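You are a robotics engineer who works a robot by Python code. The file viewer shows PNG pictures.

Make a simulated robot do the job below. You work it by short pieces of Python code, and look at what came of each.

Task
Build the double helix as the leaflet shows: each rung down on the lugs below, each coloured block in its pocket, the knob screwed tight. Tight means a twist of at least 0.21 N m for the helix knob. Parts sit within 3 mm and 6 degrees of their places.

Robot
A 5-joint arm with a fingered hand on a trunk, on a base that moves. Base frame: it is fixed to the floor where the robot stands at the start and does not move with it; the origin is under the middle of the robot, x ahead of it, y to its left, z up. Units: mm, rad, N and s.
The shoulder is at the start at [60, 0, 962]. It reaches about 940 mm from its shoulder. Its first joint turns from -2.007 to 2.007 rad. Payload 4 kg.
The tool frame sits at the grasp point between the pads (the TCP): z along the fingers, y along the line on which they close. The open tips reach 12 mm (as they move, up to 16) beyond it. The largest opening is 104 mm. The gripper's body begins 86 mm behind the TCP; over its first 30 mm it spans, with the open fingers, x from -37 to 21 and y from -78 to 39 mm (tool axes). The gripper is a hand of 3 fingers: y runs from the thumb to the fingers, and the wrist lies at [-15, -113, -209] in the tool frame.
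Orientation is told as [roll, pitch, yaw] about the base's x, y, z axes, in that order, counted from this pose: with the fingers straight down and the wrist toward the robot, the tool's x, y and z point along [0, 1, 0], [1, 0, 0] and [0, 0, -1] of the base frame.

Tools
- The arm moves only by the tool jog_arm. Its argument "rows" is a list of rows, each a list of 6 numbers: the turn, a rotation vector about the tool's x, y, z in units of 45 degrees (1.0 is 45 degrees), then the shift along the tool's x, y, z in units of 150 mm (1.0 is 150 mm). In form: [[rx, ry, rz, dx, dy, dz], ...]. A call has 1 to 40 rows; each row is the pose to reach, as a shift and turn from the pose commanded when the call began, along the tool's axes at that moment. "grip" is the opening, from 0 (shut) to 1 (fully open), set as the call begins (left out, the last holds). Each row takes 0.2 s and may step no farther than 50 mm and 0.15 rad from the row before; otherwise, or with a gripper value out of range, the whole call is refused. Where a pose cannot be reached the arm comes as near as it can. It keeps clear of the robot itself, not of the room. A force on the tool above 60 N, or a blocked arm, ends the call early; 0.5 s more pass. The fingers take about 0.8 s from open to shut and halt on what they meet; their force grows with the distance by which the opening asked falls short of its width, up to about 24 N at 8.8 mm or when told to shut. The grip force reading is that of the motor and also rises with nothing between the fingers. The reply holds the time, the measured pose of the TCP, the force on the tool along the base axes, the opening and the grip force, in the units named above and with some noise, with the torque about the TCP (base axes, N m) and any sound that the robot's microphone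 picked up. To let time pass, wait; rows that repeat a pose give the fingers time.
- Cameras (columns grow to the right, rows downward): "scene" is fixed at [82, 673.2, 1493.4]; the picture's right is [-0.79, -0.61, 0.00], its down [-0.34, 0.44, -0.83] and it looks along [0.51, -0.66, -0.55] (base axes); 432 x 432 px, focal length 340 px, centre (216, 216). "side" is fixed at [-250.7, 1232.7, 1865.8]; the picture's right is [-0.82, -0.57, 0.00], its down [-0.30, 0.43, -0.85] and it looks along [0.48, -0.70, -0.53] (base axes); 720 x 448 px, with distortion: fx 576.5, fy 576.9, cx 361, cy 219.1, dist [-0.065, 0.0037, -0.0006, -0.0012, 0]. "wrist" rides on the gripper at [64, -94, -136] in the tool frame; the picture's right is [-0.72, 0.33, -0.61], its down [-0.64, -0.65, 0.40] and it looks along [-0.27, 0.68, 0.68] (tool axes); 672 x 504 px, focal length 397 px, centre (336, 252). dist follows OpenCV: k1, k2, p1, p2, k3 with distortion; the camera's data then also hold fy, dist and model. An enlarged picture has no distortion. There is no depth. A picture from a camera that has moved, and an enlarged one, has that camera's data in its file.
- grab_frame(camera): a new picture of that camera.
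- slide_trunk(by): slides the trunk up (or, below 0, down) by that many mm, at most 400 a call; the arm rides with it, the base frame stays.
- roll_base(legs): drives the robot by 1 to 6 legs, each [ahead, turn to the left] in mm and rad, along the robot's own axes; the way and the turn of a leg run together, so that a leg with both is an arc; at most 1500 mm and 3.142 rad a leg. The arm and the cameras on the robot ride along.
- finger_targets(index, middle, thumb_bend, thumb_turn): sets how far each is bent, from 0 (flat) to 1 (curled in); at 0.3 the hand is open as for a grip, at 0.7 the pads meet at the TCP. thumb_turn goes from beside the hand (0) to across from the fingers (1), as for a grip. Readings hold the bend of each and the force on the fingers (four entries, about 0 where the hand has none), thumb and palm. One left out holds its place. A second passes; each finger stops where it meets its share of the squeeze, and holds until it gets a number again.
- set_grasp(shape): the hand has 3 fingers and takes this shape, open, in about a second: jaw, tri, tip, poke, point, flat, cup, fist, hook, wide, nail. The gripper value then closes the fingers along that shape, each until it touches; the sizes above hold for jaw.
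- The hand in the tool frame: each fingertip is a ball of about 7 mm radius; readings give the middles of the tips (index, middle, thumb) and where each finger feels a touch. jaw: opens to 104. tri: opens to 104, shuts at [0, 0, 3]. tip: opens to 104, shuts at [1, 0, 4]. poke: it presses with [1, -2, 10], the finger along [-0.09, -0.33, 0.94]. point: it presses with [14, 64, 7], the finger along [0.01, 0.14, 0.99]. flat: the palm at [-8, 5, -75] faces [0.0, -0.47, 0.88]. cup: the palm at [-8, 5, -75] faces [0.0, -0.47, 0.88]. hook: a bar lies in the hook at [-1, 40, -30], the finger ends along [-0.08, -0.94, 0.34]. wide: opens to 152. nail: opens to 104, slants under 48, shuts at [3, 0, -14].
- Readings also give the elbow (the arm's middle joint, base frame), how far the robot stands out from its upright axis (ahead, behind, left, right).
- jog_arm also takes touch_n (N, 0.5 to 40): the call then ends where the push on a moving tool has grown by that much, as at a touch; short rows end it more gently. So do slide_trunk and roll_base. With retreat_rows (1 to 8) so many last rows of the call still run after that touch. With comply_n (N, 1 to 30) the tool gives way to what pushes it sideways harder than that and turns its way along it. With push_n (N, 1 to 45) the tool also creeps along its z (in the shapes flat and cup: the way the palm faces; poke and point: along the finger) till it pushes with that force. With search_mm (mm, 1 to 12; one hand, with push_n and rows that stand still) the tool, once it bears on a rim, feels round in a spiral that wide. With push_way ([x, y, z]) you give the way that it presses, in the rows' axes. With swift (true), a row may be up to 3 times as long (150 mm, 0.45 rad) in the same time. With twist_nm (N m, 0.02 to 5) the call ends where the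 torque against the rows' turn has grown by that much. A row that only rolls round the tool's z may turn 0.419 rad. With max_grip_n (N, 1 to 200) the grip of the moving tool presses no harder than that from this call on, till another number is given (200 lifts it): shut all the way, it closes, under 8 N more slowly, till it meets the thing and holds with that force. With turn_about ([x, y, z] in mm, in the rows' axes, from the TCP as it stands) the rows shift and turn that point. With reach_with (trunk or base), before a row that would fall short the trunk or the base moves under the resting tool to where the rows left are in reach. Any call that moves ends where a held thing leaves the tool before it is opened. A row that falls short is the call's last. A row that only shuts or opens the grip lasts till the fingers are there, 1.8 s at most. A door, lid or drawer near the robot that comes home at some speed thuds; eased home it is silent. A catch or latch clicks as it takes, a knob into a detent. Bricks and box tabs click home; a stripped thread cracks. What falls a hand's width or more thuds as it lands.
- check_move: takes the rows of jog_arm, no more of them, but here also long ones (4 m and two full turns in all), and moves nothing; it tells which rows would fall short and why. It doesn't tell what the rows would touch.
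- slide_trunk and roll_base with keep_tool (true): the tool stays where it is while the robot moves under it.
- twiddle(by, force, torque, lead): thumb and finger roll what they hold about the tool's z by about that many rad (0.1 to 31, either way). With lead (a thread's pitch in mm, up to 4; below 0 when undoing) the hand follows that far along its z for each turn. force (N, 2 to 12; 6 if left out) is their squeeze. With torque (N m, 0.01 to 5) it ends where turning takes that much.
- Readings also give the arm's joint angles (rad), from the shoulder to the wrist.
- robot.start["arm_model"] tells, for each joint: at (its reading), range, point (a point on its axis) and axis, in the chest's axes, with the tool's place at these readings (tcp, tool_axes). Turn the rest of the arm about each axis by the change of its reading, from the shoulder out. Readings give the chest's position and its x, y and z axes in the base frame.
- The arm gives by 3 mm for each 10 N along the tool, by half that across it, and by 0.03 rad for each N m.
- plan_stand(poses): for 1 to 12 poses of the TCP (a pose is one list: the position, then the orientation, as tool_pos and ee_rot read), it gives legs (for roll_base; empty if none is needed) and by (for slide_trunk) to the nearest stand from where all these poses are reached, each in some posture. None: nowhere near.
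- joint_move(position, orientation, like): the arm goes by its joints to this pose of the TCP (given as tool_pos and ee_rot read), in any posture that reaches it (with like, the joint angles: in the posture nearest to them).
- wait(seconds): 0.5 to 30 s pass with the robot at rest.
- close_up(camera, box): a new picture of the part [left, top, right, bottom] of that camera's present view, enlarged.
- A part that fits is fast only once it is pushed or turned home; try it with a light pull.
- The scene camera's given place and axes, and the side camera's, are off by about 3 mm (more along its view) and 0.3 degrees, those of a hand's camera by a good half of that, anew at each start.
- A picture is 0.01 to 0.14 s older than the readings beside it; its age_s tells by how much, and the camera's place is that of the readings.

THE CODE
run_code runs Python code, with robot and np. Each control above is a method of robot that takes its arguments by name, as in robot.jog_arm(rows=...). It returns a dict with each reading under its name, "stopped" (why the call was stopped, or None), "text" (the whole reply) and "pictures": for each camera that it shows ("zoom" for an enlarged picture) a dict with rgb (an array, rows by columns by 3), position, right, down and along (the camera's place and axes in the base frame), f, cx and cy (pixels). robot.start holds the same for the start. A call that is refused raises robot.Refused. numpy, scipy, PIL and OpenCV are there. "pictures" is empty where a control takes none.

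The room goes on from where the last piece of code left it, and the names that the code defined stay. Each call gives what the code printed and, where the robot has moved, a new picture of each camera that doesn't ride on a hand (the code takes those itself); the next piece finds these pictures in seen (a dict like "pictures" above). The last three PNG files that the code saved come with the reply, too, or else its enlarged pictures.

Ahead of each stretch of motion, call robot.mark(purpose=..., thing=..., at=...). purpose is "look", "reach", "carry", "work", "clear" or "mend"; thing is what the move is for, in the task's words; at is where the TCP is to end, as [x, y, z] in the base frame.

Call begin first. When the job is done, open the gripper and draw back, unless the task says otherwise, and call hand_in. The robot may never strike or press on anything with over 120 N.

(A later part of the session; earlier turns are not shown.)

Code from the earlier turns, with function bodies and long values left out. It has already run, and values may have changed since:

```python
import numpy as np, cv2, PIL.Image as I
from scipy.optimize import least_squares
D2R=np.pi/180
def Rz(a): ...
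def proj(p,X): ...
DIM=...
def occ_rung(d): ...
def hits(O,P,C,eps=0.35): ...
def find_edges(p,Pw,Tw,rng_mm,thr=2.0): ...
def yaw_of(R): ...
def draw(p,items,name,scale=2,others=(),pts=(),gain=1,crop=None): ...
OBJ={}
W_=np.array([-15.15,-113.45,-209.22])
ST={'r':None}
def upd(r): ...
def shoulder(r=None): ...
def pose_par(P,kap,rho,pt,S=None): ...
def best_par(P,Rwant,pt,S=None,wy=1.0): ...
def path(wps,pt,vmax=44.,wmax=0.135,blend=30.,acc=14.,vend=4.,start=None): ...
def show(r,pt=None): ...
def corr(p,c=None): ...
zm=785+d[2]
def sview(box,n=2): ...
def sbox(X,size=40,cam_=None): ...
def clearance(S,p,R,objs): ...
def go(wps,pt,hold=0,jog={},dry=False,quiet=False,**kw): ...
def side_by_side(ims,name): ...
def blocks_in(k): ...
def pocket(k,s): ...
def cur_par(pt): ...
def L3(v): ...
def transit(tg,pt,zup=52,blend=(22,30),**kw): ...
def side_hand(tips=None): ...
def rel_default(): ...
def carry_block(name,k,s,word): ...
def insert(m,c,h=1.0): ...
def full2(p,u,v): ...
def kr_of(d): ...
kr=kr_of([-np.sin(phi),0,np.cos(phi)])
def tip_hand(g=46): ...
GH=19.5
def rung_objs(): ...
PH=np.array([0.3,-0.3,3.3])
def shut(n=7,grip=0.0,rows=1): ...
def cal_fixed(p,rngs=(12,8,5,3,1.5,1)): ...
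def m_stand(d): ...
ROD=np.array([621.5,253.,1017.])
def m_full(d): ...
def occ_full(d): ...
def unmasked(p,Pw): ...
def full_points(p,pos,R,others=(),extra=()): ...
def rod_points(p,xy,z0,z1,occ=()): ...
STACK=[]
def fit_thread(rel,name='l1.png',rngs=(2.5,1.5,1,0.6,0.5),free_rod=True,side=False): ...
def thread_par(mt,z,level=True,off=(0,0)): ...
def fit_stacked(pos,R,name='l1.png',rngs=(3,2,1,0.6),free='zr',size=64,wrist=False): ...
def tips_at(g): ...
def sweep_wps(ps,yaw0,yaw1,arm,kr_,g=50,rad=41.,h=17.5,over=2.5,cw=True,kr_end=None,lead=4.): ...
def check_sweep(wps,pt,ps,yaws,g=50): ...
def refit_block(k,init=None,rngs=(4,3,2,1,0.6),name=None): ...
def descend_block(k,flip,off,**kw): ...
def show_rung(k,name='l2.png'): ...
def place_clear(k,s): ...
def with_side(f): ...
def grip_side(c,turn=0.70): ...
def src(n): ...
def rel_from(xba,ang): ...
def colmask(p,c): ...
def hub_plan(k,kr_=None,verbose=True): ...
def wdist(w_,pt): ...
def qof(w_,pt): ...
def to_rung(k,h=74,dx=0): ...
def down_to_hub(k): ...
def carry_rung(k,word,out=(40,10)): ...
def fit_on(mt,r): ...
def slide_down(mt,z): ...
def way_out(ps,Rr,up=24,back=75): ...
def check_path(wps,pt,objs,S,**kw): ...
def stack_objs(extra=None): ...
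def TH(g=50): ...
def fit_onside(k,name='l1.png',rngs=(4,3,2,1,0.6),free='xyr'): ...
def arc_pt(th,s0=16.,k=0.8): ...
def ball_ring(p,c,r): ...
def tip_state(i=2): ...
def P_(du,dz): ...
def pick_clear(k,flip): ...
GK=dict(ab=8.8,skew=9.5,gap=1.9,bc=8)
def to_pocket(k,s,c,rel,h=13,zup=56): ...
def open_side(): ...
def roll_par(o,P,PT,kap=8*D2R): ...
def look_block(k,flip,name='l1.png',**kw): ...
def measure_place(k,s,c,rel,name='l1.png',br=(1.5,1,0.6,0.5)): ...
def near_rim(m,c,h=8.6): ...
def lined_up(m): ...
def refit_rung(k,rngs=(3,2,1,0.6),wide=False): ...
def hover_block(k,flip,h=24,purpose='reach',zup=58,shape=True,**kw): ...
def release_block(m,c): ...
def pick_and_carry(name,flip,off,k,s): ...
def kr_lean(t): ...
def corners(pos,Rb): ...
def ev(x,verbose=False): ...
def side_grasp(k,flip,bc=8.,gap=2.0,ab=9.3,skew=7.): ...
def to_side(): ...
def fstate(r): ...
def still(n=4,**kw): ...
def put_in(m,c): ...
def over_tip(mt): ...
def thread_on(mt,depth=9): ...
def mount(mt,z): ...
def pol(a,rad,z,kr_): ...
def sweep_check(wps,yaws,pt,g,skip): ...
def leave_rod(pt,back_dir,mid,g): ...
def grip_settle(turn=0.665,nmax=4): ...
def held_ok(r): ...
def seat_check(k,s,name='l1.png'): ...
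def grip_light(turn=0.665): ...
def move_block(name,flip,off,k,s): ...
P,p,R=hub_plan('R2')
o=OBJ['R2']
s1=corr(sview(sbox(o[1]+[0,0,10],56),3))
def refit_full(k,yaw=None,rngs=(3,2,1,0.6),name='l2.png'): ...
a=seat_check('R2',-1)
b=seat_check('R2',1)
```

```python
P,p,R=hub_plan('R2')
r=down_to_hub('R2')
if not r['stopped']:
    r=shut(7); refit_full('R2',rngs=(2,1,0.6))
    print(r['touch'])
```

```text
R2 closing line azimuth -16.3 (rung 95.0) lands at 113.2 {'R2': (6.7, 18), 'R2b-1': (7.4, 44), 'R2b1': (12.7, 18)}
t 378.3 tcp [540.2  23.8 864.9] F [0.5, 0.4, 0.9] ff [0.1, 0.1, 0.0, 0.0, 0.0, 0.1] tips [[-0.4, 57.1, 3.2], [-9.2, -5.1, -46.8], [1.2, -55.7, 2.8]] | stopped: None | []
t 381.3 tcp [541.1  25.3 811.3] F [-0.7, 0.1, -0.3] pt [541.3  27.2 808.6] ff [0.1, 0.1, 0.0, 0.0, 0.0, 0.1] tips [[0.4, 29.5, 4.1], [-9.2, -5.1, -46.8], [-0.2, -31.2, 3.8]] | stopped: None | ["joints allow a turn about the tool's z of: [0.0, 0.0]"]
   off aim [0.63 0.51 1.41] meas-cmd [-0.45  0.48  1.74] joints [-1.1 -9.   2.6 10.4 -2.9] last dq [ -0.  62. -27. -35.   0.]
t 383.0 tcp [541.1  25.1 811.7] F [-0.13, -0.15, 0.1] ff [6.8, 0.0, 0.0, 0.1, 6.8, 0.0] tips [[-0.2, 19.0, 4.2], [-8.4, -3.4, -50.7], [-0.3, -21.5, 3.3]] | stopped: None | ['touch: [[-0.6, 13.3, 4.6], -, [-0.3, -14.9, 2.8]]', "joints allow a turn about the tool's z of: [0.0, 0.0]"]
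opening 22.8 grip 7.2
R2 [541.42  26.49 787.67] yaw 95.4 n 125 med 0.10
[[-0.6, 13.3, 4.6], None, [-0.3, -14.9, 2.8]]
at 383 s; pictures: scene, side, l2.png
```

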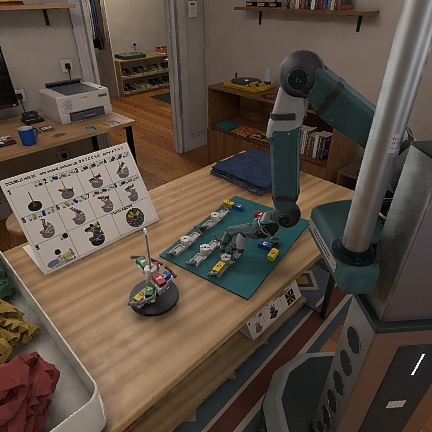

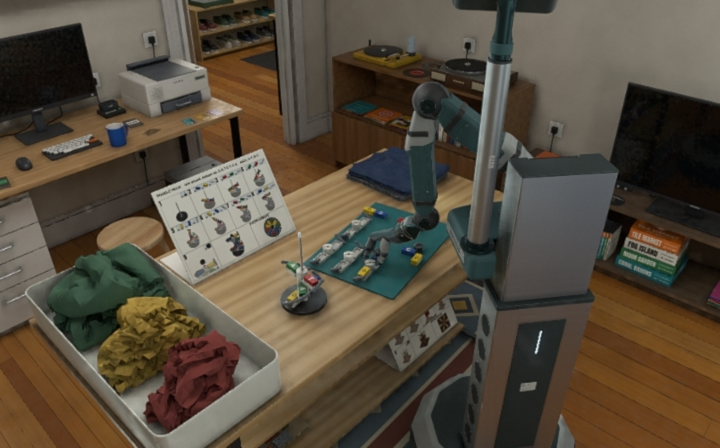

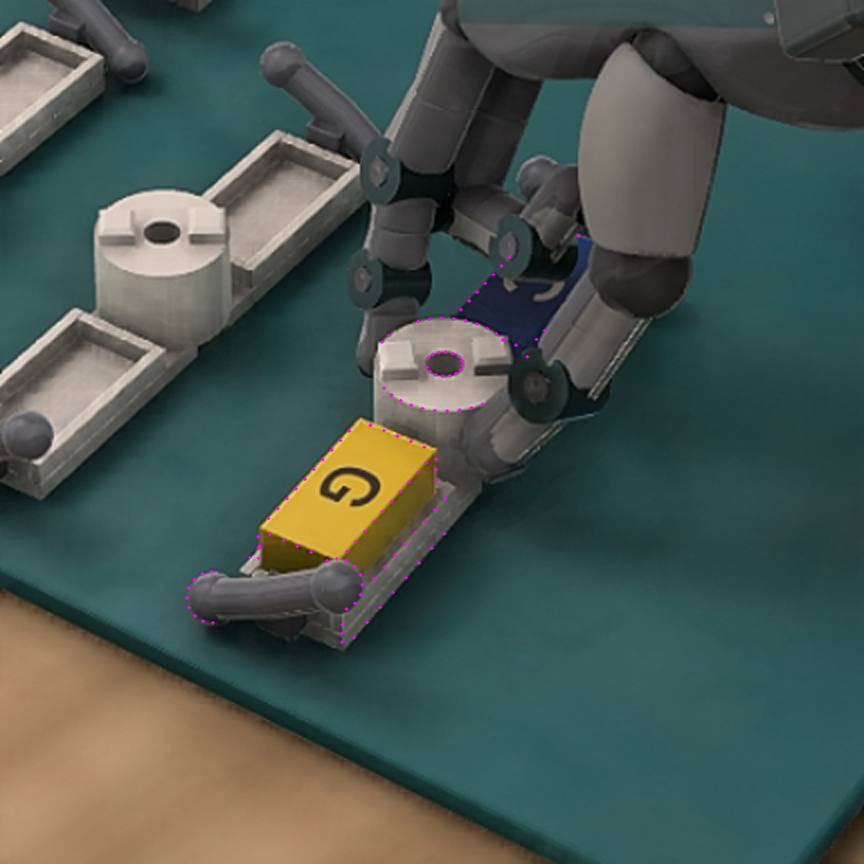

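```python
def carry_check(k,out=(40,10)):
    o=OBJ[k]; C=cur_par(PH); Cp,CR=ST['cmd']; rel=(CR.T@(o[1]-Cp),CR.T@o[2])
    end=np.r_[ROD[:2],ROD[2]+GH+11,kr]; a=C.copy(); a[2]+=20; b=C+[out[0],out[1],95,0,0]; b[3:]=kr
    c=np.r_[ROD[0]-3,max(b[1]+40,ROD[1]-130),end[2]+14,kr]; d=end+[0,0,12,0,0]
    ps_=path([a,b,c,d,end],PH,start=C,vmax=8,acc=50,blend=[10,50,60,12])
    g=np.array([[x,y,z,2] for x in np.linspace(-75,75,31) for y in (-22,0,22) for z in (0,)],float)
    worst=1e9; wd=1e9
    for p,R in ps_[:-6]:
        Pw=(g[:,:3]@rel[1].T+rel[0])@R.T+p
        dr=np.hypot(np.maximum(np.linalg.norm(Pw[:,:2]-ROD[:2],axis=1)-5,0),np.maximum(Pw[:,2]-ROD[2],0)).min()
        ds=np.hypot(np.maximum(np.linalg.norm(Pw[:,:2]-ROD[:2],axis=1)-80,0),np.maximum(Pw[:,2]-(STACK[-1][1][2]+36),0)).min()
        worst=min(worst,dr,ds); wd=min(wd,np.linalg.norm(p+R@W_-shoulder()))
    print('least gap to rod/stack %.1f, least wrist distance %.0f'%(worst,wd)); return worst,wd
w_,wd=carry_check('R2')
assert w_>8 and wd>272
mt=carry_rung('R2','fourth rung',out=(40,10))
```

```text
least gap to rod/stack 23.9, least wrist distance 307
in hand [-9.9  0.  19.7]
t 387.2 tcp [ 622.7  249.7 1048.5] F [-0.2, -0.2, -1.4] pt [ 622.3  251.6 1045.8] ff [7.1, 0.1, 0.0, 0.0, 7.1, 0.0] tips [[-0.1, 18.9, 4.5], [-8.2, -3.3, -58.0], [-0.3, -21.5, 3.3]] | stopped: None | ['touch: [[0.2, 13.8, 4.0], -, [-0.6, -16.4, 2.8]]', "joints allow a turn about the tool's z of: [0.0, 0.0]"]
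   off aim [ 0.34 -0.66 -1.06] meas-cmd [ 0.36 -0.51 -0.94] joints [ 1.1  1.9 -1.2  1.8 -0.2] last dq [ -7.  28.  -6. -22.   0.]
hole bottom - rod top [-0.34 -1.21  9.01] lean x 0.01 y -0.25 yaw 112.8 rod [622.16 252.12] cam shift [-0.43 -0.31 -0.14] in hand [-10.3  -0.6  21. ]
   fits [(102, 0.13), (29, 0.11), (131, 0.13), (114, 0.1)] rod [(25, 0.02), (25, -0.0), (26, 0.03), (18, -0.01)]
at 387 s; pictures: scene, side, l1.png
```

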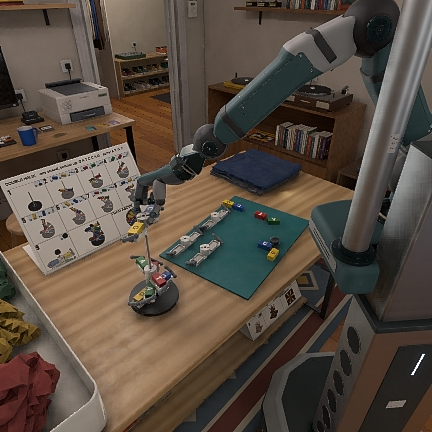

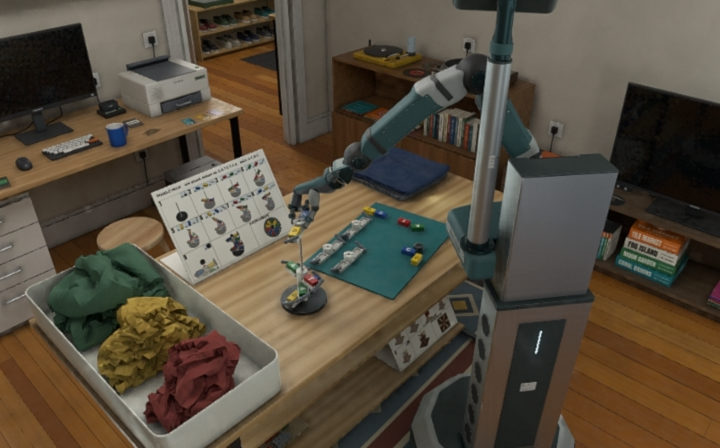

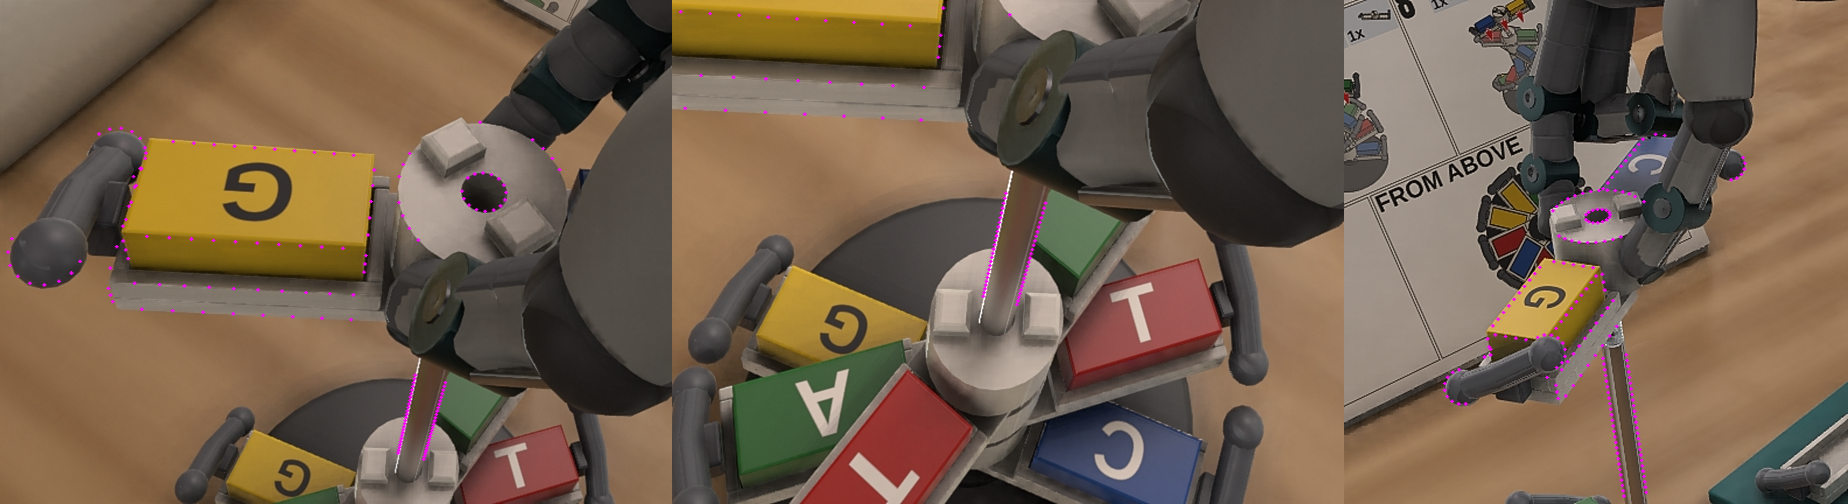

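```python
mt,ps,Rr=mount(mt,STACK[-1][1][2]+30.2)
```

```text
t 388.0 tcp [ 622.6  250.7 1043.5] F [1.2, 0.1, -0.8] pt [ 621.9  252.3 1020.2] ff [7.1, 0.0, 0.1, 0.0, 7.1, 0.1] tips [[-0.1, 18.9, 4.5], [-8.2, -3.3, -58.0], [-0.3, -21.5, 3.3]] | stopped: None | ['touch: [[0.1, 13.7, 3.9], -, [-0.6, -16.5, 2.9]]', "joints allow a turn about the tool's z of: [0.0, 0.0]"]
   off aim [-0.12 -0.71  0.78] meas-cmd [-0.07 -0.76  0.73] joints [ 1.2 -2.8  3.2 -1.4  6.4] last dq [ -1.  15.  -2. -14.  -6.]
hole bottom - rod top [-0.58 -0.7   3.39] lean x 0.05 y -0.25 yaw 112.9 rod [622.09 252.2 ] cam shift [-0.7  -0.4  -0.35] in hand [-10.4  -0.6  21.2]
   fits [(101, 0.13), (26, 0.09), (131, 0.11), (114, 0.09)] rod [(22, -0.01), (22, 0.01), (28, 0.02), (18, -0.01)]
t 389.3 tcp [ 623.6  251.8 1030.4] F [-0.7, -0.8, -1.0] pt [ 622.9  253.4 1006.9] ff [7.0, 0.0, 0.0, 0.0, 7.1, 0.0] tips [[-0.1, 18.9, 4.5], [-8.2, -3.3, -58.0], [-0.3, -21.5, 3.3]] | stopped: None | ['touch: [[0.5, 13.4, 3.9], -, [0.1, -15.7, 3.1]]', "joints allow a turn about the tool's z of: [0.0, 0.0]"]
   off aim [ 0.34 -0.37  0.02] meas-cmd [ 0.4  -0.32  0.15] joints [ 1.  -0.2  0.8 -1.4  5.6] last dq [ -0.  11.   3. -14.   0.]
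hole bottom - rod top [ 0.38  0.55 -9.61] lean x 0.03 y -0.28 yaw 112.9 rod [621.94 252.34] cam shift [-0.61 -0.52 -0.26] in hand [-10.3  -0.7  20.9]
   fits [(101, 0.12), (28, 0.12), (130, 0.12), (122, 0.09)] rod [(17, 0.01), (18, 0.02), (29, 0.01), (15, -0.0)]
t 394.4 tcp [622.9 251.5 916.9] F [-1.1, 0.0, 2.5] pt [622.1 253.  893.7] ff [7.2, 0.1, 0.1, 0.0, 7.5, 0.0] tips [[-0.1, 18.9, 4.5], [-8.2, -3.3, -58.0], [1.4, -20.9, 3.3]] | stopped: None | ['touch: [[0.2, 14.5, 3.8], -, [0.8, -15.2, 3.1]]', "joints allow a turn about the tool's z of: [0.0, 0.0]"]
   off aim [ 0.08 -0.07  0.88] meas-cmd [0.71 0.52 1.15] joints [ 0.2 -1.1 -1.7  1.8  6.1] last dq [ -0.  13.  -3. -11.   0.]
rung on the rod: bottom z 894.39 yaw 112.2 xy [622.02 252.3 ] n 107 med 0.16
at 394 s; pictures: scene, side, l2.png, l1.png
```

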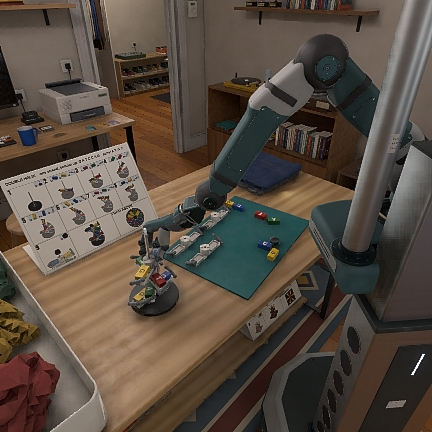

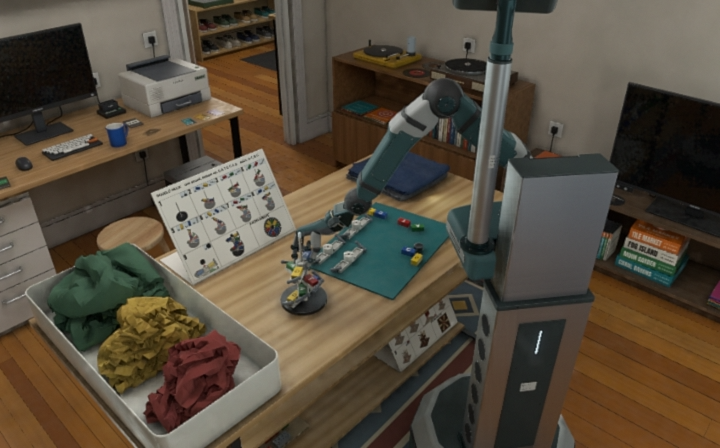

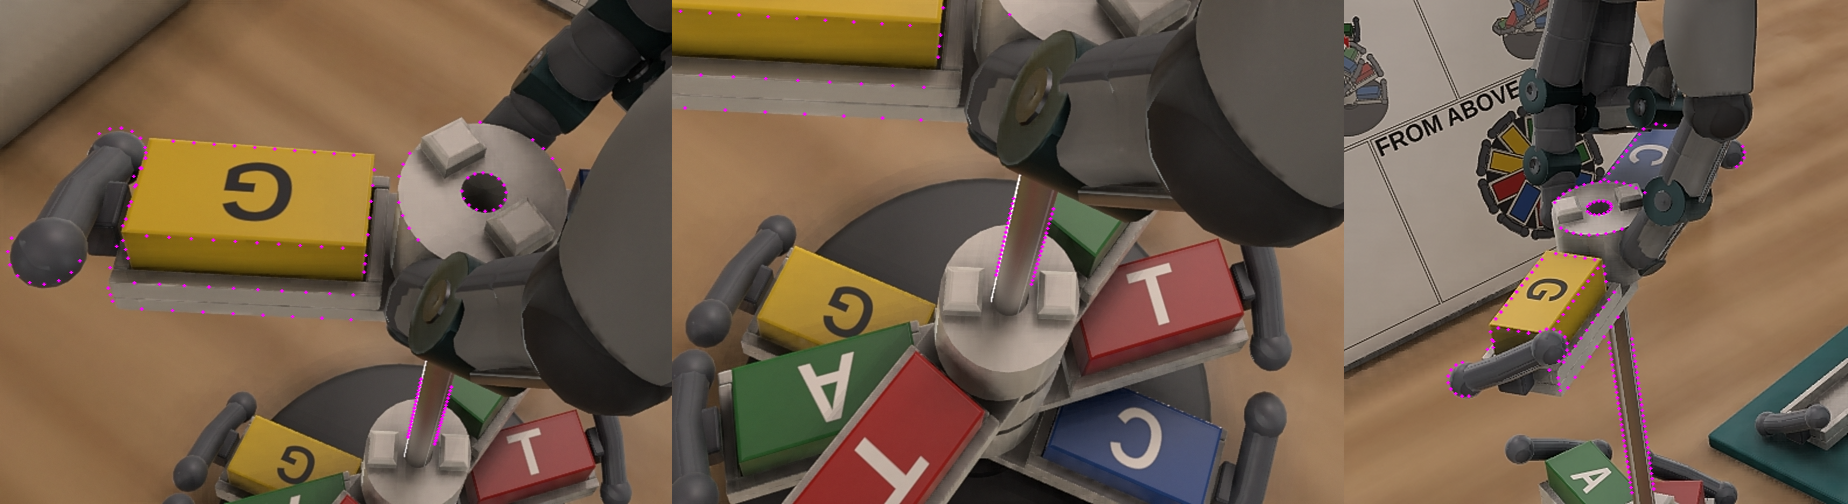

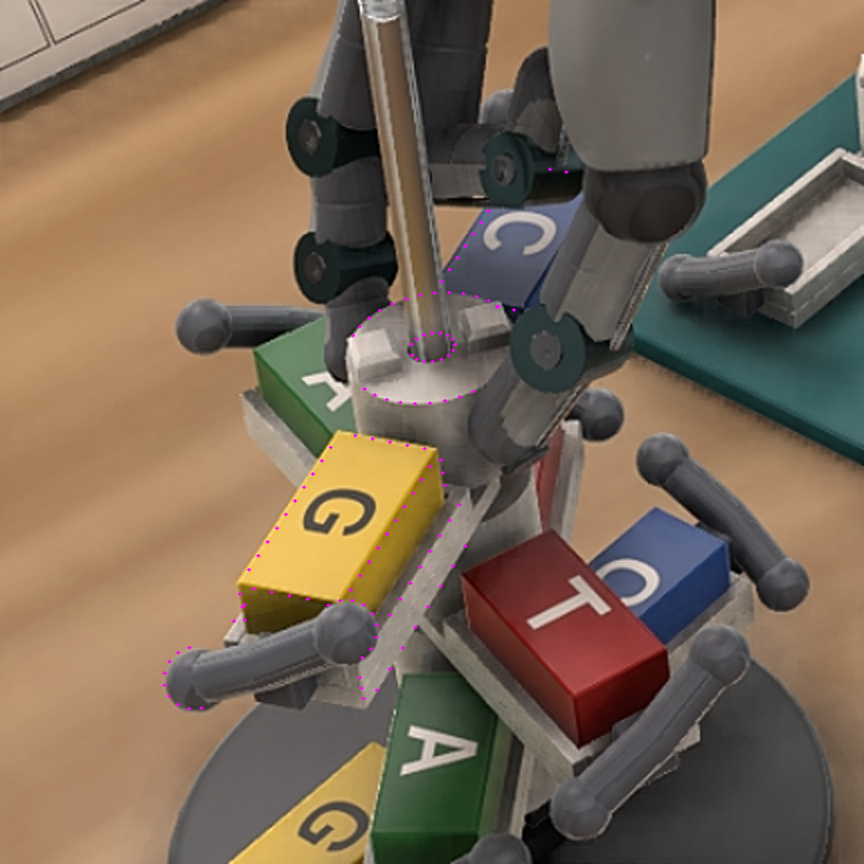

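```python
robot.mark(purpose='work',thing='fourth rung',at=L3(pol(226,41,ps[2]+21,kr)[:3]))
r=upd(robot.jog_arm(rows=[[0]*6],grip=0.5,max_grip_n=200)); show(r)
ps,Rr=fit_stacked(ps,Rr)
pti=np.array(r['fingertips'][0]); print(pti)
y0=yaw_of(Rr); y1=yaw_of(STACK[-1][2])+36-180
cur=cur_par(pti); print(cur,np.degrees(np.arctan2(cur[1]-ROD[1],cur[0]-ROD[0])),np.linalg.norm(cur[:2]-ROD[:2]),y0,y1)
wps=sweep_wps(ps,y0,y1,-180,cur[3:],over=1)
yaws=np.r_[np.minimum(y0,np.linspace(y0+6.5,y1,len(wps)))]
sweep_check(wps,yaws,pti,52,[0,1,2])
```

```text
t 395.8 tcp [622.9 250.1 916.2] F [0.01, -0.01, 0.77] ff [0.1, 0.0, 0.1, 0.0, 0.0, 0.0] tips [[0.5, 32.9, 4.1], [-9.0, -3.7, -46.9], [0.4, -34.6, 3.6]] | stopped: None | ["joints allow a turn about the tool's z of: [0.0, 0.0]"]
rung on the rod: bottom z 894.34 yaw 112.5 xy [622.06 252.35] n 129 med 0.13
[ 0.5 32.9  4.1]
[6.55229497e+02 2.54567507e+02 9.12391608e+02 8.04518886e-01
 7.59104211e-01] 3.9859406742283756 33.32198882039416 112.47564997806234 21.735300067048684
az -36 yaw 112 {'new': (5.7, 41), 's2': (26.9, 15), 'rod': (29.1, 15)} pusher (4.0, 0) 1.97
az -44 yaw 111 {'new': (3.4, 0), 's2': (30.9, 15), 'rod': (33.8, 0)} pusher (0.2, 0) 1.99
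az -52 yaw 104 {'new': (3.8, 0), 'rod': (33.8, 0), 's2': (35.3, 15)} pusher (0.1, 0) 2.01
az -59 yaw 97 {'new': (4.3, 0), 'rod': (33.8, 0), 's2': (37.4, 0)} pusher (0.0, 0) 2.03
az -67 yaw 89 {'new': (2.2, 41), 'rod': (33.7, 0), 's2': (37.3, 0)} pusher (-0.0, 0) 2.05
az -74 yaw 82 {'new': (0.4, 41), 'rod': (33.5, 0), 's2': (37.2, 0)} pusher (-0.1, 0) 2.07
az -82 yaw 74 {'new': (-0.6, 41), 'rod': (33.2, 0), 's2': (37.0, 0)} pusher (-0.2, 0) 2.08
az -89 yaw 67 {'new': (-0.6, 40), 'rod': (32.8, 0), 's2': (36.7, 0)} pusher (-0.3, 0) 2.1
az -97 yaw 59 {'new': (-1.2, 40), 'rod': (32.3, 0), 's2': (36.4, 0)} pusher (-0.4, 0) 2.12
az -105 yaw 52 {'new': (-0.8, 39), 'rod': (31.8, 0), 's2': (36.1, 0)} pusher (-0.5, 0) 2.13
az -112 yaw 44 {'new': (-0.1, 39), 'rod': (31.2, 0), 's2': (35.7, 0)} pusher (-0.6, 0) 2.14
az -120 yaw 37 {'new': (1.9, 39), 'rod': (30.5, 0), 's2': (35.3, 0)} pusher (-0.7, 0) 2.15
az -127 yaw 29 {'new': (4.4, 38), 'rod': (29.8, 0), 's2': (34.8, 0)} pusher (-0.8, 0) 2.15
az -135 yaw 22 {'new': (5.8, 0), 'rod': (29.0, 0), 's2': (34.4, 0)} pusher (-0.9, 0) 2.16
at 396 s; pictures: scene, side, l1.png
```

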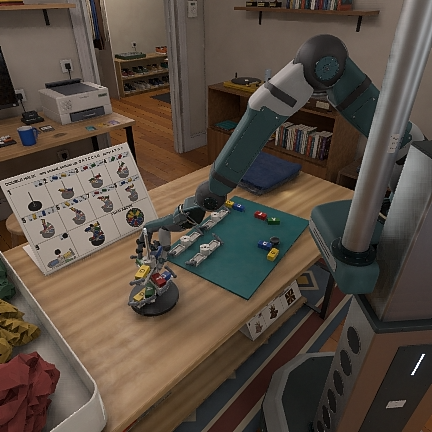

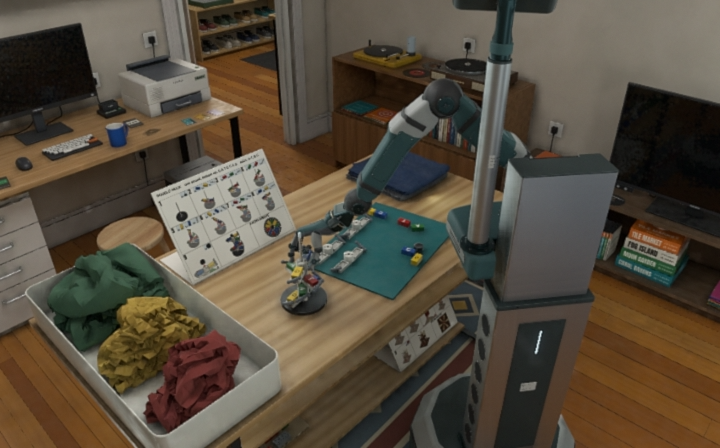

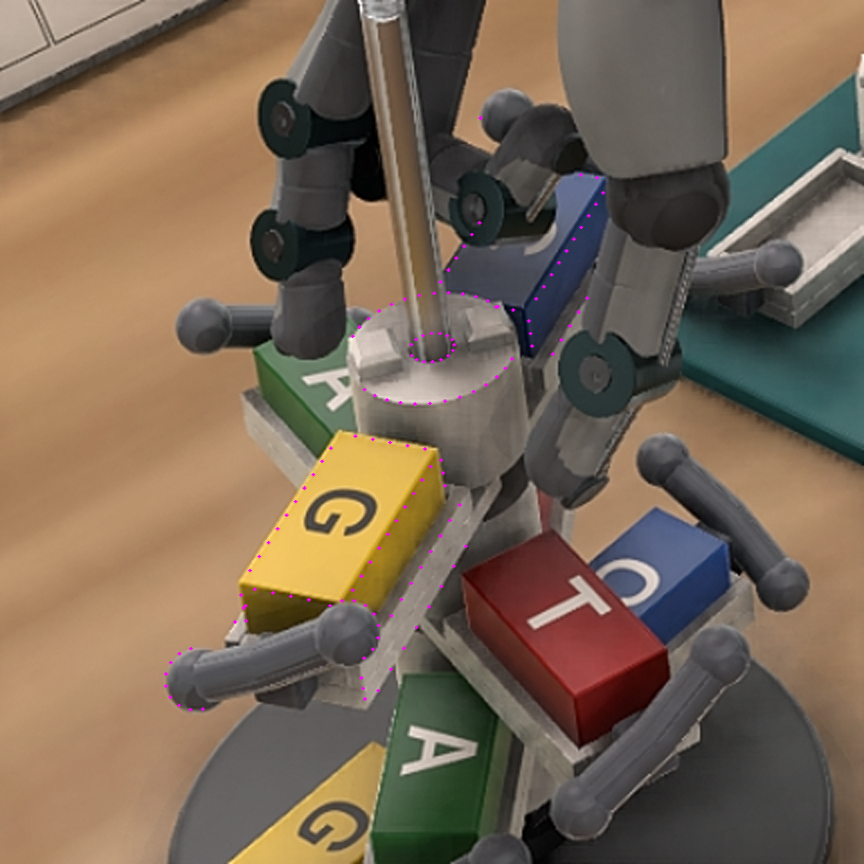

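```python
S=TH(52); print(len(S)); print(S[[0,1,2,3,4,15,16,17,18,19,20,38,39,40,41,42,43,44]].round(1))
def sweep_min(kr_,rad,h,y0,y1,g=52,skip=[0,1,2],pt=None,kr_end=None,arm=-180,cw=True):
    pt=pti if pt is None else pt
    wps=sweep_wps(ps,y0,y1,arm,np.array(kr_),over=1,rad=rad,h=h,kr_end=kr_end,cw=cw); S=TH(g); keep=np.ones(len(S),bool); keep[skip]=False; out=[]
    for w_ in wps:
        a=np.degrees(np.arctan2(w_[1]-ROD[1],w_[0]-ROD[0])); y=a-arm-(1 if cw else -1)*np.degrees(np.arcsin(16.9/rad)); y=(y-y1+90)%360-90+y1; y=min(y,y0) if cw else max(y,y0)
        p,R,_=pose_par(w_[:3],w_[3],w_[4],pt); c=clearance(S[keep],p,R,stack_objs(('full',ps,Rz(y*D2R)))); out.append(min(c.values()))
    return min(out),out
for dk in (-15,-8,0,8):
    for dr in (-15,0,15):
        print(dk,dr,[sweep_min(cur[3:]+np.array([dk,dr])*D2R,rad,17.5,y0,y1)[0] for rad in (33,37,41)])
```

```text
79
[[  1.   33.3   3.6   7.2]
 [  1.5  34.3  -0.4   7.5]
 [  2.   35.3  -4.4   7.8]
 [  2.5  36.3  -8.4   8.2]
 [  3.   37.3 -12.4   8.5]
 [  8.7  34.2 -60.7  10.3]
 [  9.3  32.1 -67.8  10.7]
 [ 10.   30.  -75.   11. ]
 [  1.  -33.3   2.6   7.8]
 [  1.2 -35.4  -1.6   8.1]
 [  1.4 -37.6  -5.8   8.5]
 [ -9.9  -2.5 -35.3   7.7]
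 [-10.   -2.  -30.    8. ]
 [-10.   -2.  -30.    8. ]
 [-10.2   4.5 -28.5   8.2]
 [-10.5  11.  -27.    8.5]
 [-10.8  17.5 -25.5   8.8]
 [-11.   24.  -24.    9. ]]
-15 -15 [(3.7, 0), (3.7, 0), (3.6, 0)]
-15 0 [(5.4, 0), (5.3, 0), (5.3, 0)]
-15 15 [(4.6, 0), (4.0, 0), (2.8, 41)]
-8 -15 [(4.3, 0), (4.3, 0), (4.2, 0)]
-8 0 [(4.8, 0), (4.4, 0), (2.8, 41)]
-8 15 [(3.6, 0), (3.0, 0), (-0.1, 41)]
0 -15 [(0.1, 15), (2.4, 38), (1.4, 39)]
0 0 [(1.9, 38), (0.5, 39), (-1.1, 40)]
0 15 [(1.1, 38), (-1.1, 39), (-3.9, 41)]
8 -15 [(-2.6, 15), (-2.8, 38), (-3.4, 39)]
8 0 [(-4.2, 38), (-4.8, 39), (-5.6, 40)]
8 15 [(-4.9, 38), (-6.3, 39), (-7.9, 40)]
at 396 s; pictures: none, as the robot has not moved
```

```python
krp=cur[3:]+np.array([-14,0])*D2R
wps=sweep_wps(ps,y0,y1,-180,krp,over=1,rad=40)
print(sweep_min(krp,40,17.5,y0,y1)[0])
via=pol(-14,38,ps[2]+18,(cur[3:]+krp)/2)
c=check_path([via,wps[0]],pti,stack_objs(('full',ps,Rr)),TH(52),blend=5); print(c)
print([qof(w_,pti).round(2) for w_ in (wps[0],wps[-1])])
assert min(v[0] for v in c.values())>2
r=go([via]+wps,pti,blend=2,vmax=4,vend=1,acc=0.6,jog=dict(touch_n=2.5))
print(r['touch'],r['text'][-200:])
ps2,Rr2=fit_stacked(ps-[0,0,3.5],Rz(y1*D2R),rngs=(4,3,2,1,0.6))
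```

```text
(5.2, 0)
{'new': (4.0, 0, 3, 4), 'rod': (17.5, 39, 0, 4), 's2': (21.6, 0, 2, 4)}
[array([-1.42,  0.68,  1.79,  0.1 ,  0.76]), array([-1.48,  0.58,  1.99,  0.  ,  0.76])]
t 402.1 tcp [564.9 220.6 921.3] F [-0.9, 0.6, -0.2] pt [596.3 224.  911.1] ff [0.0, 0.0, 0.0, 0.0, 0.1, 0.0] tips [[0.5, 32.9, 4.1], [-8.9, -3.2, -46.6], [0.4, -34.6, 3.6]] | stopped: None | ["joints allow a turn about the tool's z of: [0.0, 0.0]"]
   off aim [ 2.21  0.4  -0.71] meas-cmd [ 1.9   0.47 -0.67] joints [ 1.1  4.7 -6.1  0.6 -2.6] last dq [-5. -1.  2. -1. -0.]
Traceback (most recent call last):
  File "code197", line 9, in <module>
    print(r['touch'],r['text'][-200:])
          ~^^^^^^^^^
KeyError: 'touch'
at 402 s; pictures: scene, side
```

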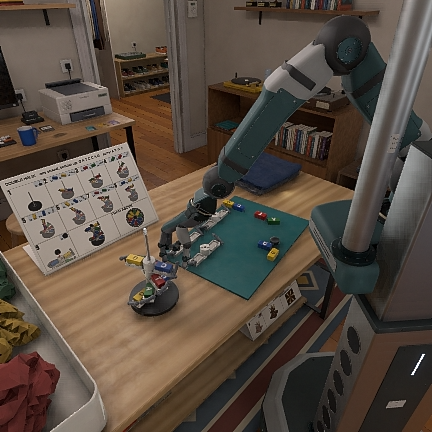

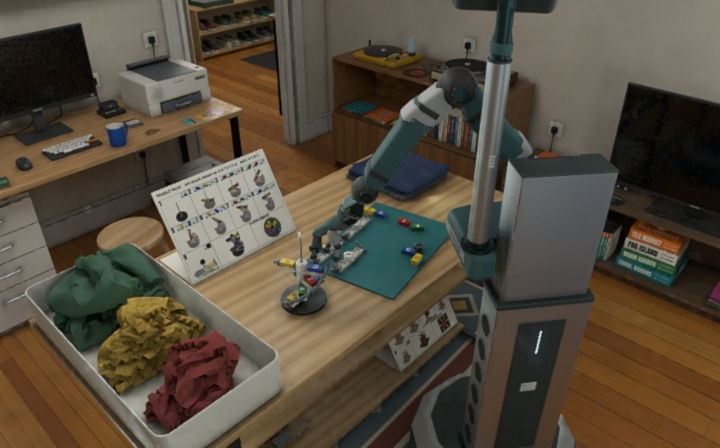

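```python
ps2,Rr2=fit_stacked(ps-[0,0,2],Rz((y1+2)*D2R),rngs=(4,3,2,1,0.6))
```

```text
rung on the rod: bottom z 889.92 yaw 17.6 xy [622.12 252.42] n 179 med 0.16
at 402 s; pictures: l1.png
```

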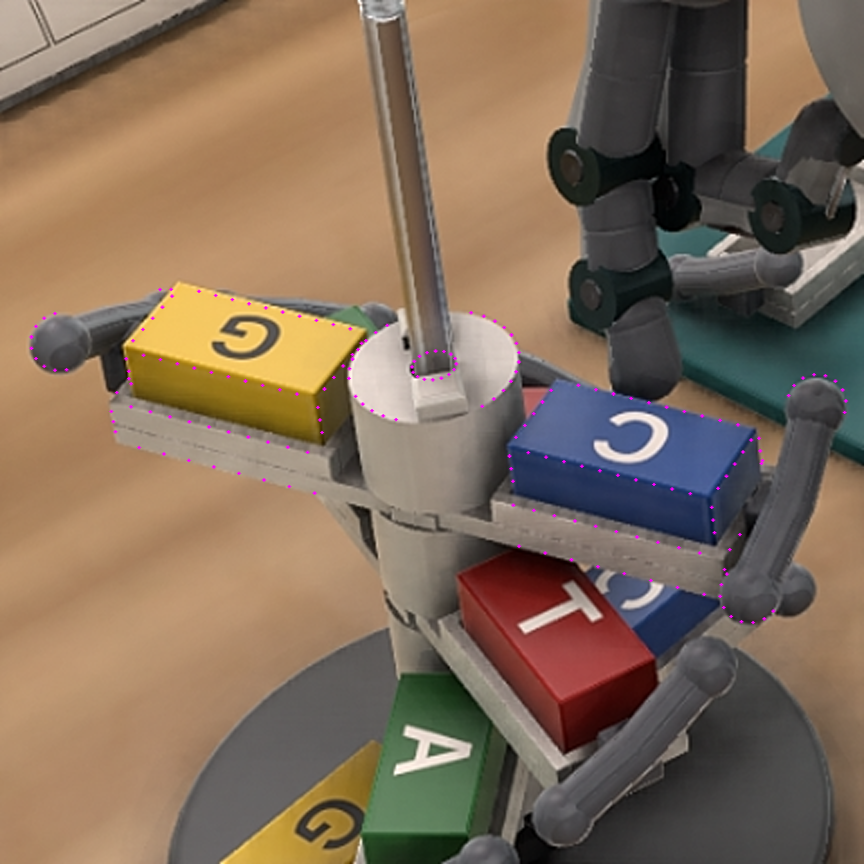

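```python
STACK.append(('full',ps2,Rr2))
def fit_stack(name='l1.png',rngs=(2,1,0.6),size=100):
    zc=(STACK[0][1][2]+STACK[-1][1][2])/2+10; p=corr(sview(sbox(np.r_[ROD[:2],zc],size),4)); im=draw(p,[],None,2,gain=1.25)
    for i,(kind,pos0,R0_) in enumerate(STACK):
        x=np.zeros(2); pos0=np.r_[ROD[:2],pos0[2]]
        def un(x): return pos0+[0,0,x[0]],Rz(x[1]*D2R)@R0_
        for rg in rngs:
            a,b=un(x); P,T,wt=full_points(p,a,b); Pw=P@b.T+a; keep=np.ones(len(P),bool)
            for j,(k2,p2,R2) in enumerate(STACK):
                if j!=i:
                    keep&=~hits([('cyl',17,0,28),('box',np.array([-66,-13,0.]),np.array([66,13,20.]))],(Pw-p2)@R2,(p['position']-p2)@R2,0)
            P,T,wt=P[keep],T[keep],wt[keep]
            q,n,ok,w,ppm=find_edges(p,P@b.T+a,T@b.T,rg); ob=(P[ok],q[ok],n[ok],(w*wt)[ok]/ppm)
            def res(x):
                a,b=un(x); r=((proj(p,ob[0]@b.T+a)-ob[1])*ob[2]).sum(1)*ob[3]; f=max(0.12,rg*0.25)
                return np.r_[np.sign(r)*f*np.sqrt(np.log1p((r/f)**2)),x*0.02]
            x=least_squares(res,x).x
        a,b=un(x); r=res(x); nom=92+36*i; print('rung %d z %.2f (step %.2f) yaw %.1f off nominal %.1f n %d med %.2f'%(i+1,a[2],a[2]-STACK[i-1][1][2] if i else 0,yaw_of(b),(yaw_of(b)-nom+90)%180-90,len(r),np.median(np.abs(r))))
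        if len(r)>30: STACK[i]=(kind,a,b)
        for u,v in proj(p,P@b.T+a)*2: cv2.circle(im,(int((u-.5)*16),int((v-.5)*16)),14,(255,0,255),-1,cv2.LINE_AA,4)
    I.fromarray(im).save(name)
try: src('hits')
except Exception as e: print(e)
import inspect
try: print(occ_rung(DIM))
except Exception as e: print(e)
```

```text
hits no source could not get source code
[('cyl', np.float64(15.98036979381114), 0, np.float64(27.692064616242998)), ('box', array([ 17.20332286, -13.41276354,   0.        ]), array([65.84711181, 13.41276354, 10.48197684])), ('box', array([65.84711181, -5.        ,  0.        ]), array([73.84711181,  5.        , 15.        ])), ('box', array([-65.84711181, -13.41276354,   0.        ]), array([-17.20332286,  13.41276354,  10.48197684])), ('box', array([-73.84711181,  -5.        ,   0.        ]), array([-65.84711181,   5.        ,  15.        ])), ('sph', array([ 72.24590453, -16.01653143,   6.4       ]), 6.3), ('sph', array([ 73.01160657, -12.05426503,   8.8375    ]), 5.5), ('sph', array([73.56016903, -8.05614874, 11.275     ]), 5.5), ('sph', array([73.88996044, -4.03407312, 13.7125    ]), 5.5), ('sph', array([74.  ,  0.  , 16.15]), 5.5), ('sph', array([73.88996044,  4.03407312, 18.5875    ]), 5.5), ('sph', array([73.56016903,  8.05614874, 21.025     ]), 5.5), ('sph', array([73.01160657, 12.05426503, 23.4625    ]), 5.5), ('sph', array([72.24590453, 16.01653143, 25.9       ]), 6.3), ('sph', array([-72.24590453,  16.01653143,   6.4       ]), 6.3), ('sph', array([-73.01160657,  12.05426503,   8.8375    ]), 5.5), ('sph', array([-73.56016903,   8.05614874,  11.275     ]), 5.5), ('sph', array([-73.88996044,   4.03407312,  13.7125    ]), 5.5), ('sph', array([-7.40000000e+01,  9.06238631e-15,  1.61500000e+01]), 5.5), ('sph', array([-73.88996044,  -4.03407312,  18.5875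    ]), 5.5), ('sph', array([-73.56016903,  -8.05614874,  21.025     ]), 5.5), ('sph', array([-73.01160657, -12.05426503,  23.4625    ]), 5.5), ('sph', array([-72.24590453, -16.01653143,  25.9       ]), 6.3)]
at 402 s; pictures: none, as the robot has not moved
```

```python
OCF=occ_rung(DIM)+[('box',np.array([s*41.55-20,-10,4.5]),np.array([s*41.55+20,10,20.5])) for s in (-1,1)]
def fit_stack(name='l1.png',rngs=(2,1,0.6),size=100):
    zc=(STACK[0][1][2]+STACK[-1][1][2])/2+10; p=corr(sview(sbox(np.r_[ROD[:2],zc],size),4)); im=draw(p,[],None,2,gain=1.25)
    for i,(kind,pos0,R0_) in enumerate(list(STACK)):
        x=np.zeros(2); pos0=np.r_[ROD[:2],pos0[2]]
        def un(x): return pos0+[0,0,x[0]],Rz(x[1]*D2R)@R0_
        for rg in rngs:
            a,b=un(x); P,T,wt=full_points(p,a,b); Pw=P@b.T+a; keep=np.ones(len(P),bool)
            for j,(k2,p2,R2) in enumerate(STACK):
                if j!=i: keep&=~hits(OCF,(Pw-p2)@R2,(p['position']-p2)@R2,0)
            P,T,wt=P[keep],T[keep],wt[keep]
            q,n,ok,w,ppm=find_edges(p,P@b.T+a,T@b.T,rg); ob=(P[ok],q[ok],n[ok],(w*wt)[ok]/ppm)
            def res(x):
                a,b=un(x); r=((proj(p,ob[0]@b.T+a)-ob[1])*ob[2]).sum(1)*ob[3]; f=max(0.12,rg*0.25)
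                return np.r_[np.sign(r)*f*np.sqrt(np.log1p((r/f)**2)),x*0.02]
            x=least_squares(res,x).x
        a,b=un(x); r=res(x); nom=92+36*i; print('rung %d z %.2f (step %.2f) yaw %.1f off nominal %.1f n %d med %.2f'%(i+1,a[2],a[2]-STACK[i-1][1][2] if i else 0,yaw_of(b),(yaw_of(b)-nom+90)%180-90,len(r),np.median(np.abs(r))))
        if len(r)>30: STACK[i]=(kind,a,b)
        for u,v in proj(p,P@b.T+a)*2: cv2.circle(im,(int((u-.5)*16),int((v-.5)*16)),14,(255,0,255),-1,cv2.LINE_AA,4)
    I.fromarray(im).save(name)
fit_stack(rngs=(3,2,1,0.6))
```

```text
rung 1 z 806.79 (step 0.00) yaw 91.4 off nominal -0.6 n 65 med 0.17
rung 2 z 835.28 (step 28.50) yaw 126.8 off nominal -1.2 n 74 med 0.12
rung 3 z 862.43 (step 27.14) yaw 162.9 off nominal -1.1 n 92 med 0.17
rung 4 z 890.06 (step 27.63) yaw 17.4 off nominal -2.6 n 192 med 0.19
at 402 s; pictures: l1.png
```

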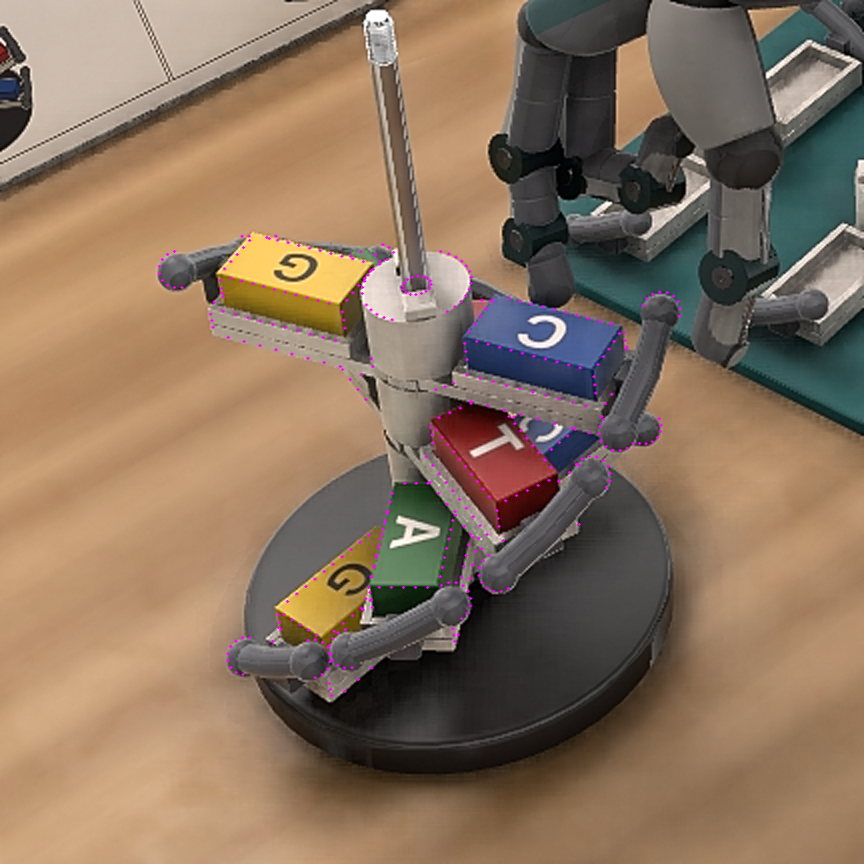

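```python
pick_clear('G3',0); pick_clear('C1',0); place_clear('R3',1); place_clear('R3',-1)
P,R,pt=side_grasp('G3',0,**GK); tg,err=best_par(P+[0,0,22],R,pt); print(tg[:3].round(1),np.degrees(tg[3:]).round(1))
a_=227*D2R
mid=np.r_[660,-90,zm+135,15*D2R,(cur_par(pti)[4]+2*tg[4])/3]; print(np.degrees(mid[3:]))
wps=leave_rod(pti,np.array([-np.sin(a_),np.cos(a_),0]),mid,52)
print([qof(w_,pti).round(2) for w_ in wps])
```

```text
G3 0 {'C1': (5.7, 40), 'G3': (7.8, 11), 'R7': (41.8, 51)} rho -9
C1 0 {'G3': (6.6, 11), 'C1': (7.8, 11), 'T3': (28.9, 40)} rho -9
at the pocket {'R4': (12.3, 31), 'R7': (122.4, 20)} [-1.26  1.02  1.44  0.64 -1.06]
at the pocket {'R4': (32.7, 40), 'R7': (48.1, 40), 'C4': (82.8, 39)} [-1.06  0.84  1.86  0.48  1.88]
[ 731.8 -254.2  809.7] [-0.  -8.8]
[15.          8.64392555]
{'s3': (6.9, 0, 0, 45), 'rod': (25.3, 8, 0, 45), 's2': (29.3, 0, 0, 45), 's1': (120.3, 0, 12, 45)}
[array([-1.47,  0.58,  1.99,  0.01,  0.76]), array([-1.47,  0.51,  1.99,  0.08,  0.76]), array([-1.36,  0.37,  2.13,  0.08,  0.76]), array([-0.89,  0.53,  1.9 ,  0.44,  0.15])]
at 402 s; pictures: none, as the robot has not moved
```

```python
def over_block(name,flip,pt_now,h=70):
    P,R,pt=side_grasp(name,flip,**GK); tg,err=best_par(P+[0,0,h],R,pt); p,R,_=pose_par(tg[:3],tg[3],tg[4],pt)
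    return np.r_[p+R@pt_now,tg[3:]],P-R@pt
end,at=over_block('G3',0,pti)
wps=leave_rod(pti,np.array([-np.sin(a_),np.cos(a_),0]),end,52)
wps=wps[:3]+[np.r_[700,-170,zm+120,0.2*wps[2][3],0.2*wps[2][4]+0.8*end[4]],end]
bl=[2,12,35,45]
c=check_path(wps,pti,{**stack_objs(),**rung_objs()},TH(52),blend=bl); print(c)
assert min(v[0] for v in c.values())>4
robot.mark(purpose='reach',thing='yellow block',at=L3(at))
r=go(wps,pti,blend=bl,vmax=40,acc=9)
to_side()
off=hover_block('G3',0,h=22,**GK)
```

```text
{'s3': (6.9, 0, 0, 73), 'rod': (25.3, 8, 0, 73), 's2': (29.3, 0, 0, 73), 's1': (119.5, 0, 12, 73)}
{'s3': (6.9, 0, 0, 73), 'rod': (25.3, 8, 0, 73), 's2': (29.3, 0, 0, 73), 'G3': (35.2, 0, 72, 73)}
t 406.6 tcp [ 720.5 -278.   865.9] F [-0.2, 0.1, 0.2] pt [ 744.3 -280.1  842.9] ff [0.0, 0.0, 0.0, 0.1, 0.1, 0.0] tips [[0.5, 32.9, 4.1], [-8.9, -3.2, -46.6], [0.4, -34.6, 3.6]] | stopped: None | ["joints allow a turn about the tool's z of: [0.0, 0.0]"]
   off aim [-0.69  0.9  -0.51] meas-cmd [-0.76  0.84 -0.44] joints [-0.8 -5.4 12.1 -9.6  7.3] last dq [ 20.  59. -91.  47. -24.]
t 407.9 tcp [ 722.  -278.9  864.7] F [0.19, 0.02, -0.12] ff [0.0, 0.1, 0.0, 0.0, 0.0, 0.0] tips [[0.5, 23.8, 23.1], [-8.8, 13.4, -30.1], [32.4, -29.0, -21.2]] | stopped: None | []
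[0.49, 0.86, 0.49, 0.8]
t 409.2 tcp [ 722.1 -278.9  864.8] F [0.09, -0.02, 0.16] ff [0.0, 0.0, 0.0, 0.0, 0.0, 0.1] tips [[5.0, -0.8, -3.1], [-10.2, 1.0, -11.9], [45.5, 12.2, -4.7]] | stopped: None | []
[0.74, 0.77, 0.78, 0.66]
plan {'G3': (1.8, 0), 'C1': (9.5, 0), 'R7': (11.4, 41)}
t 410.4 tcp [ 721.5 -279.8  818.3] F [0.0, -0.2, 0.4] pt [ 732.1 -255.   809.5] ff [0.0, 0.0, 0.1, 0.0, 0.0, 0.0] tips [[5.0, 0.0, -3.2], [-9.7, 1.1, -7.7], [49.0, 13.6, -6.3]] | stopped: None | ["joints allow a turn about the tool's z of: [0.0, 0.0]"]
   off aim [ 0.3  -0.75 -0.13] meas-cmd [ 1.14 -0.5  -0.54] joints [ 0.4  2.9 -4.4 -1.1  0.3] last dq [  0.  41. -19. -22.  -0.]
G3 [ 731.5 -254.2  787.7] 4.2 {'n': [65], 'med': 0.103, 'inl': 0.84, 'dx': [-0.3, -0.0, 0.6]}
true - read [ 0.67 -0.16 -0.17  0.65 -0.1   0.14] n 99 med 0.114
wrist fit {'n': [48], 'med': 0.024, 'inl': 1.0, 'dx': [0.5, 0.4, -1.0]}
true-cmd [ 2.11 -0.36 -0.09] {'G3': (2.0, 0), 'C1': (10.0, 0), 'R7': (11.3, 41)}
at 410 s; pictures: scene, side, l1.png
```

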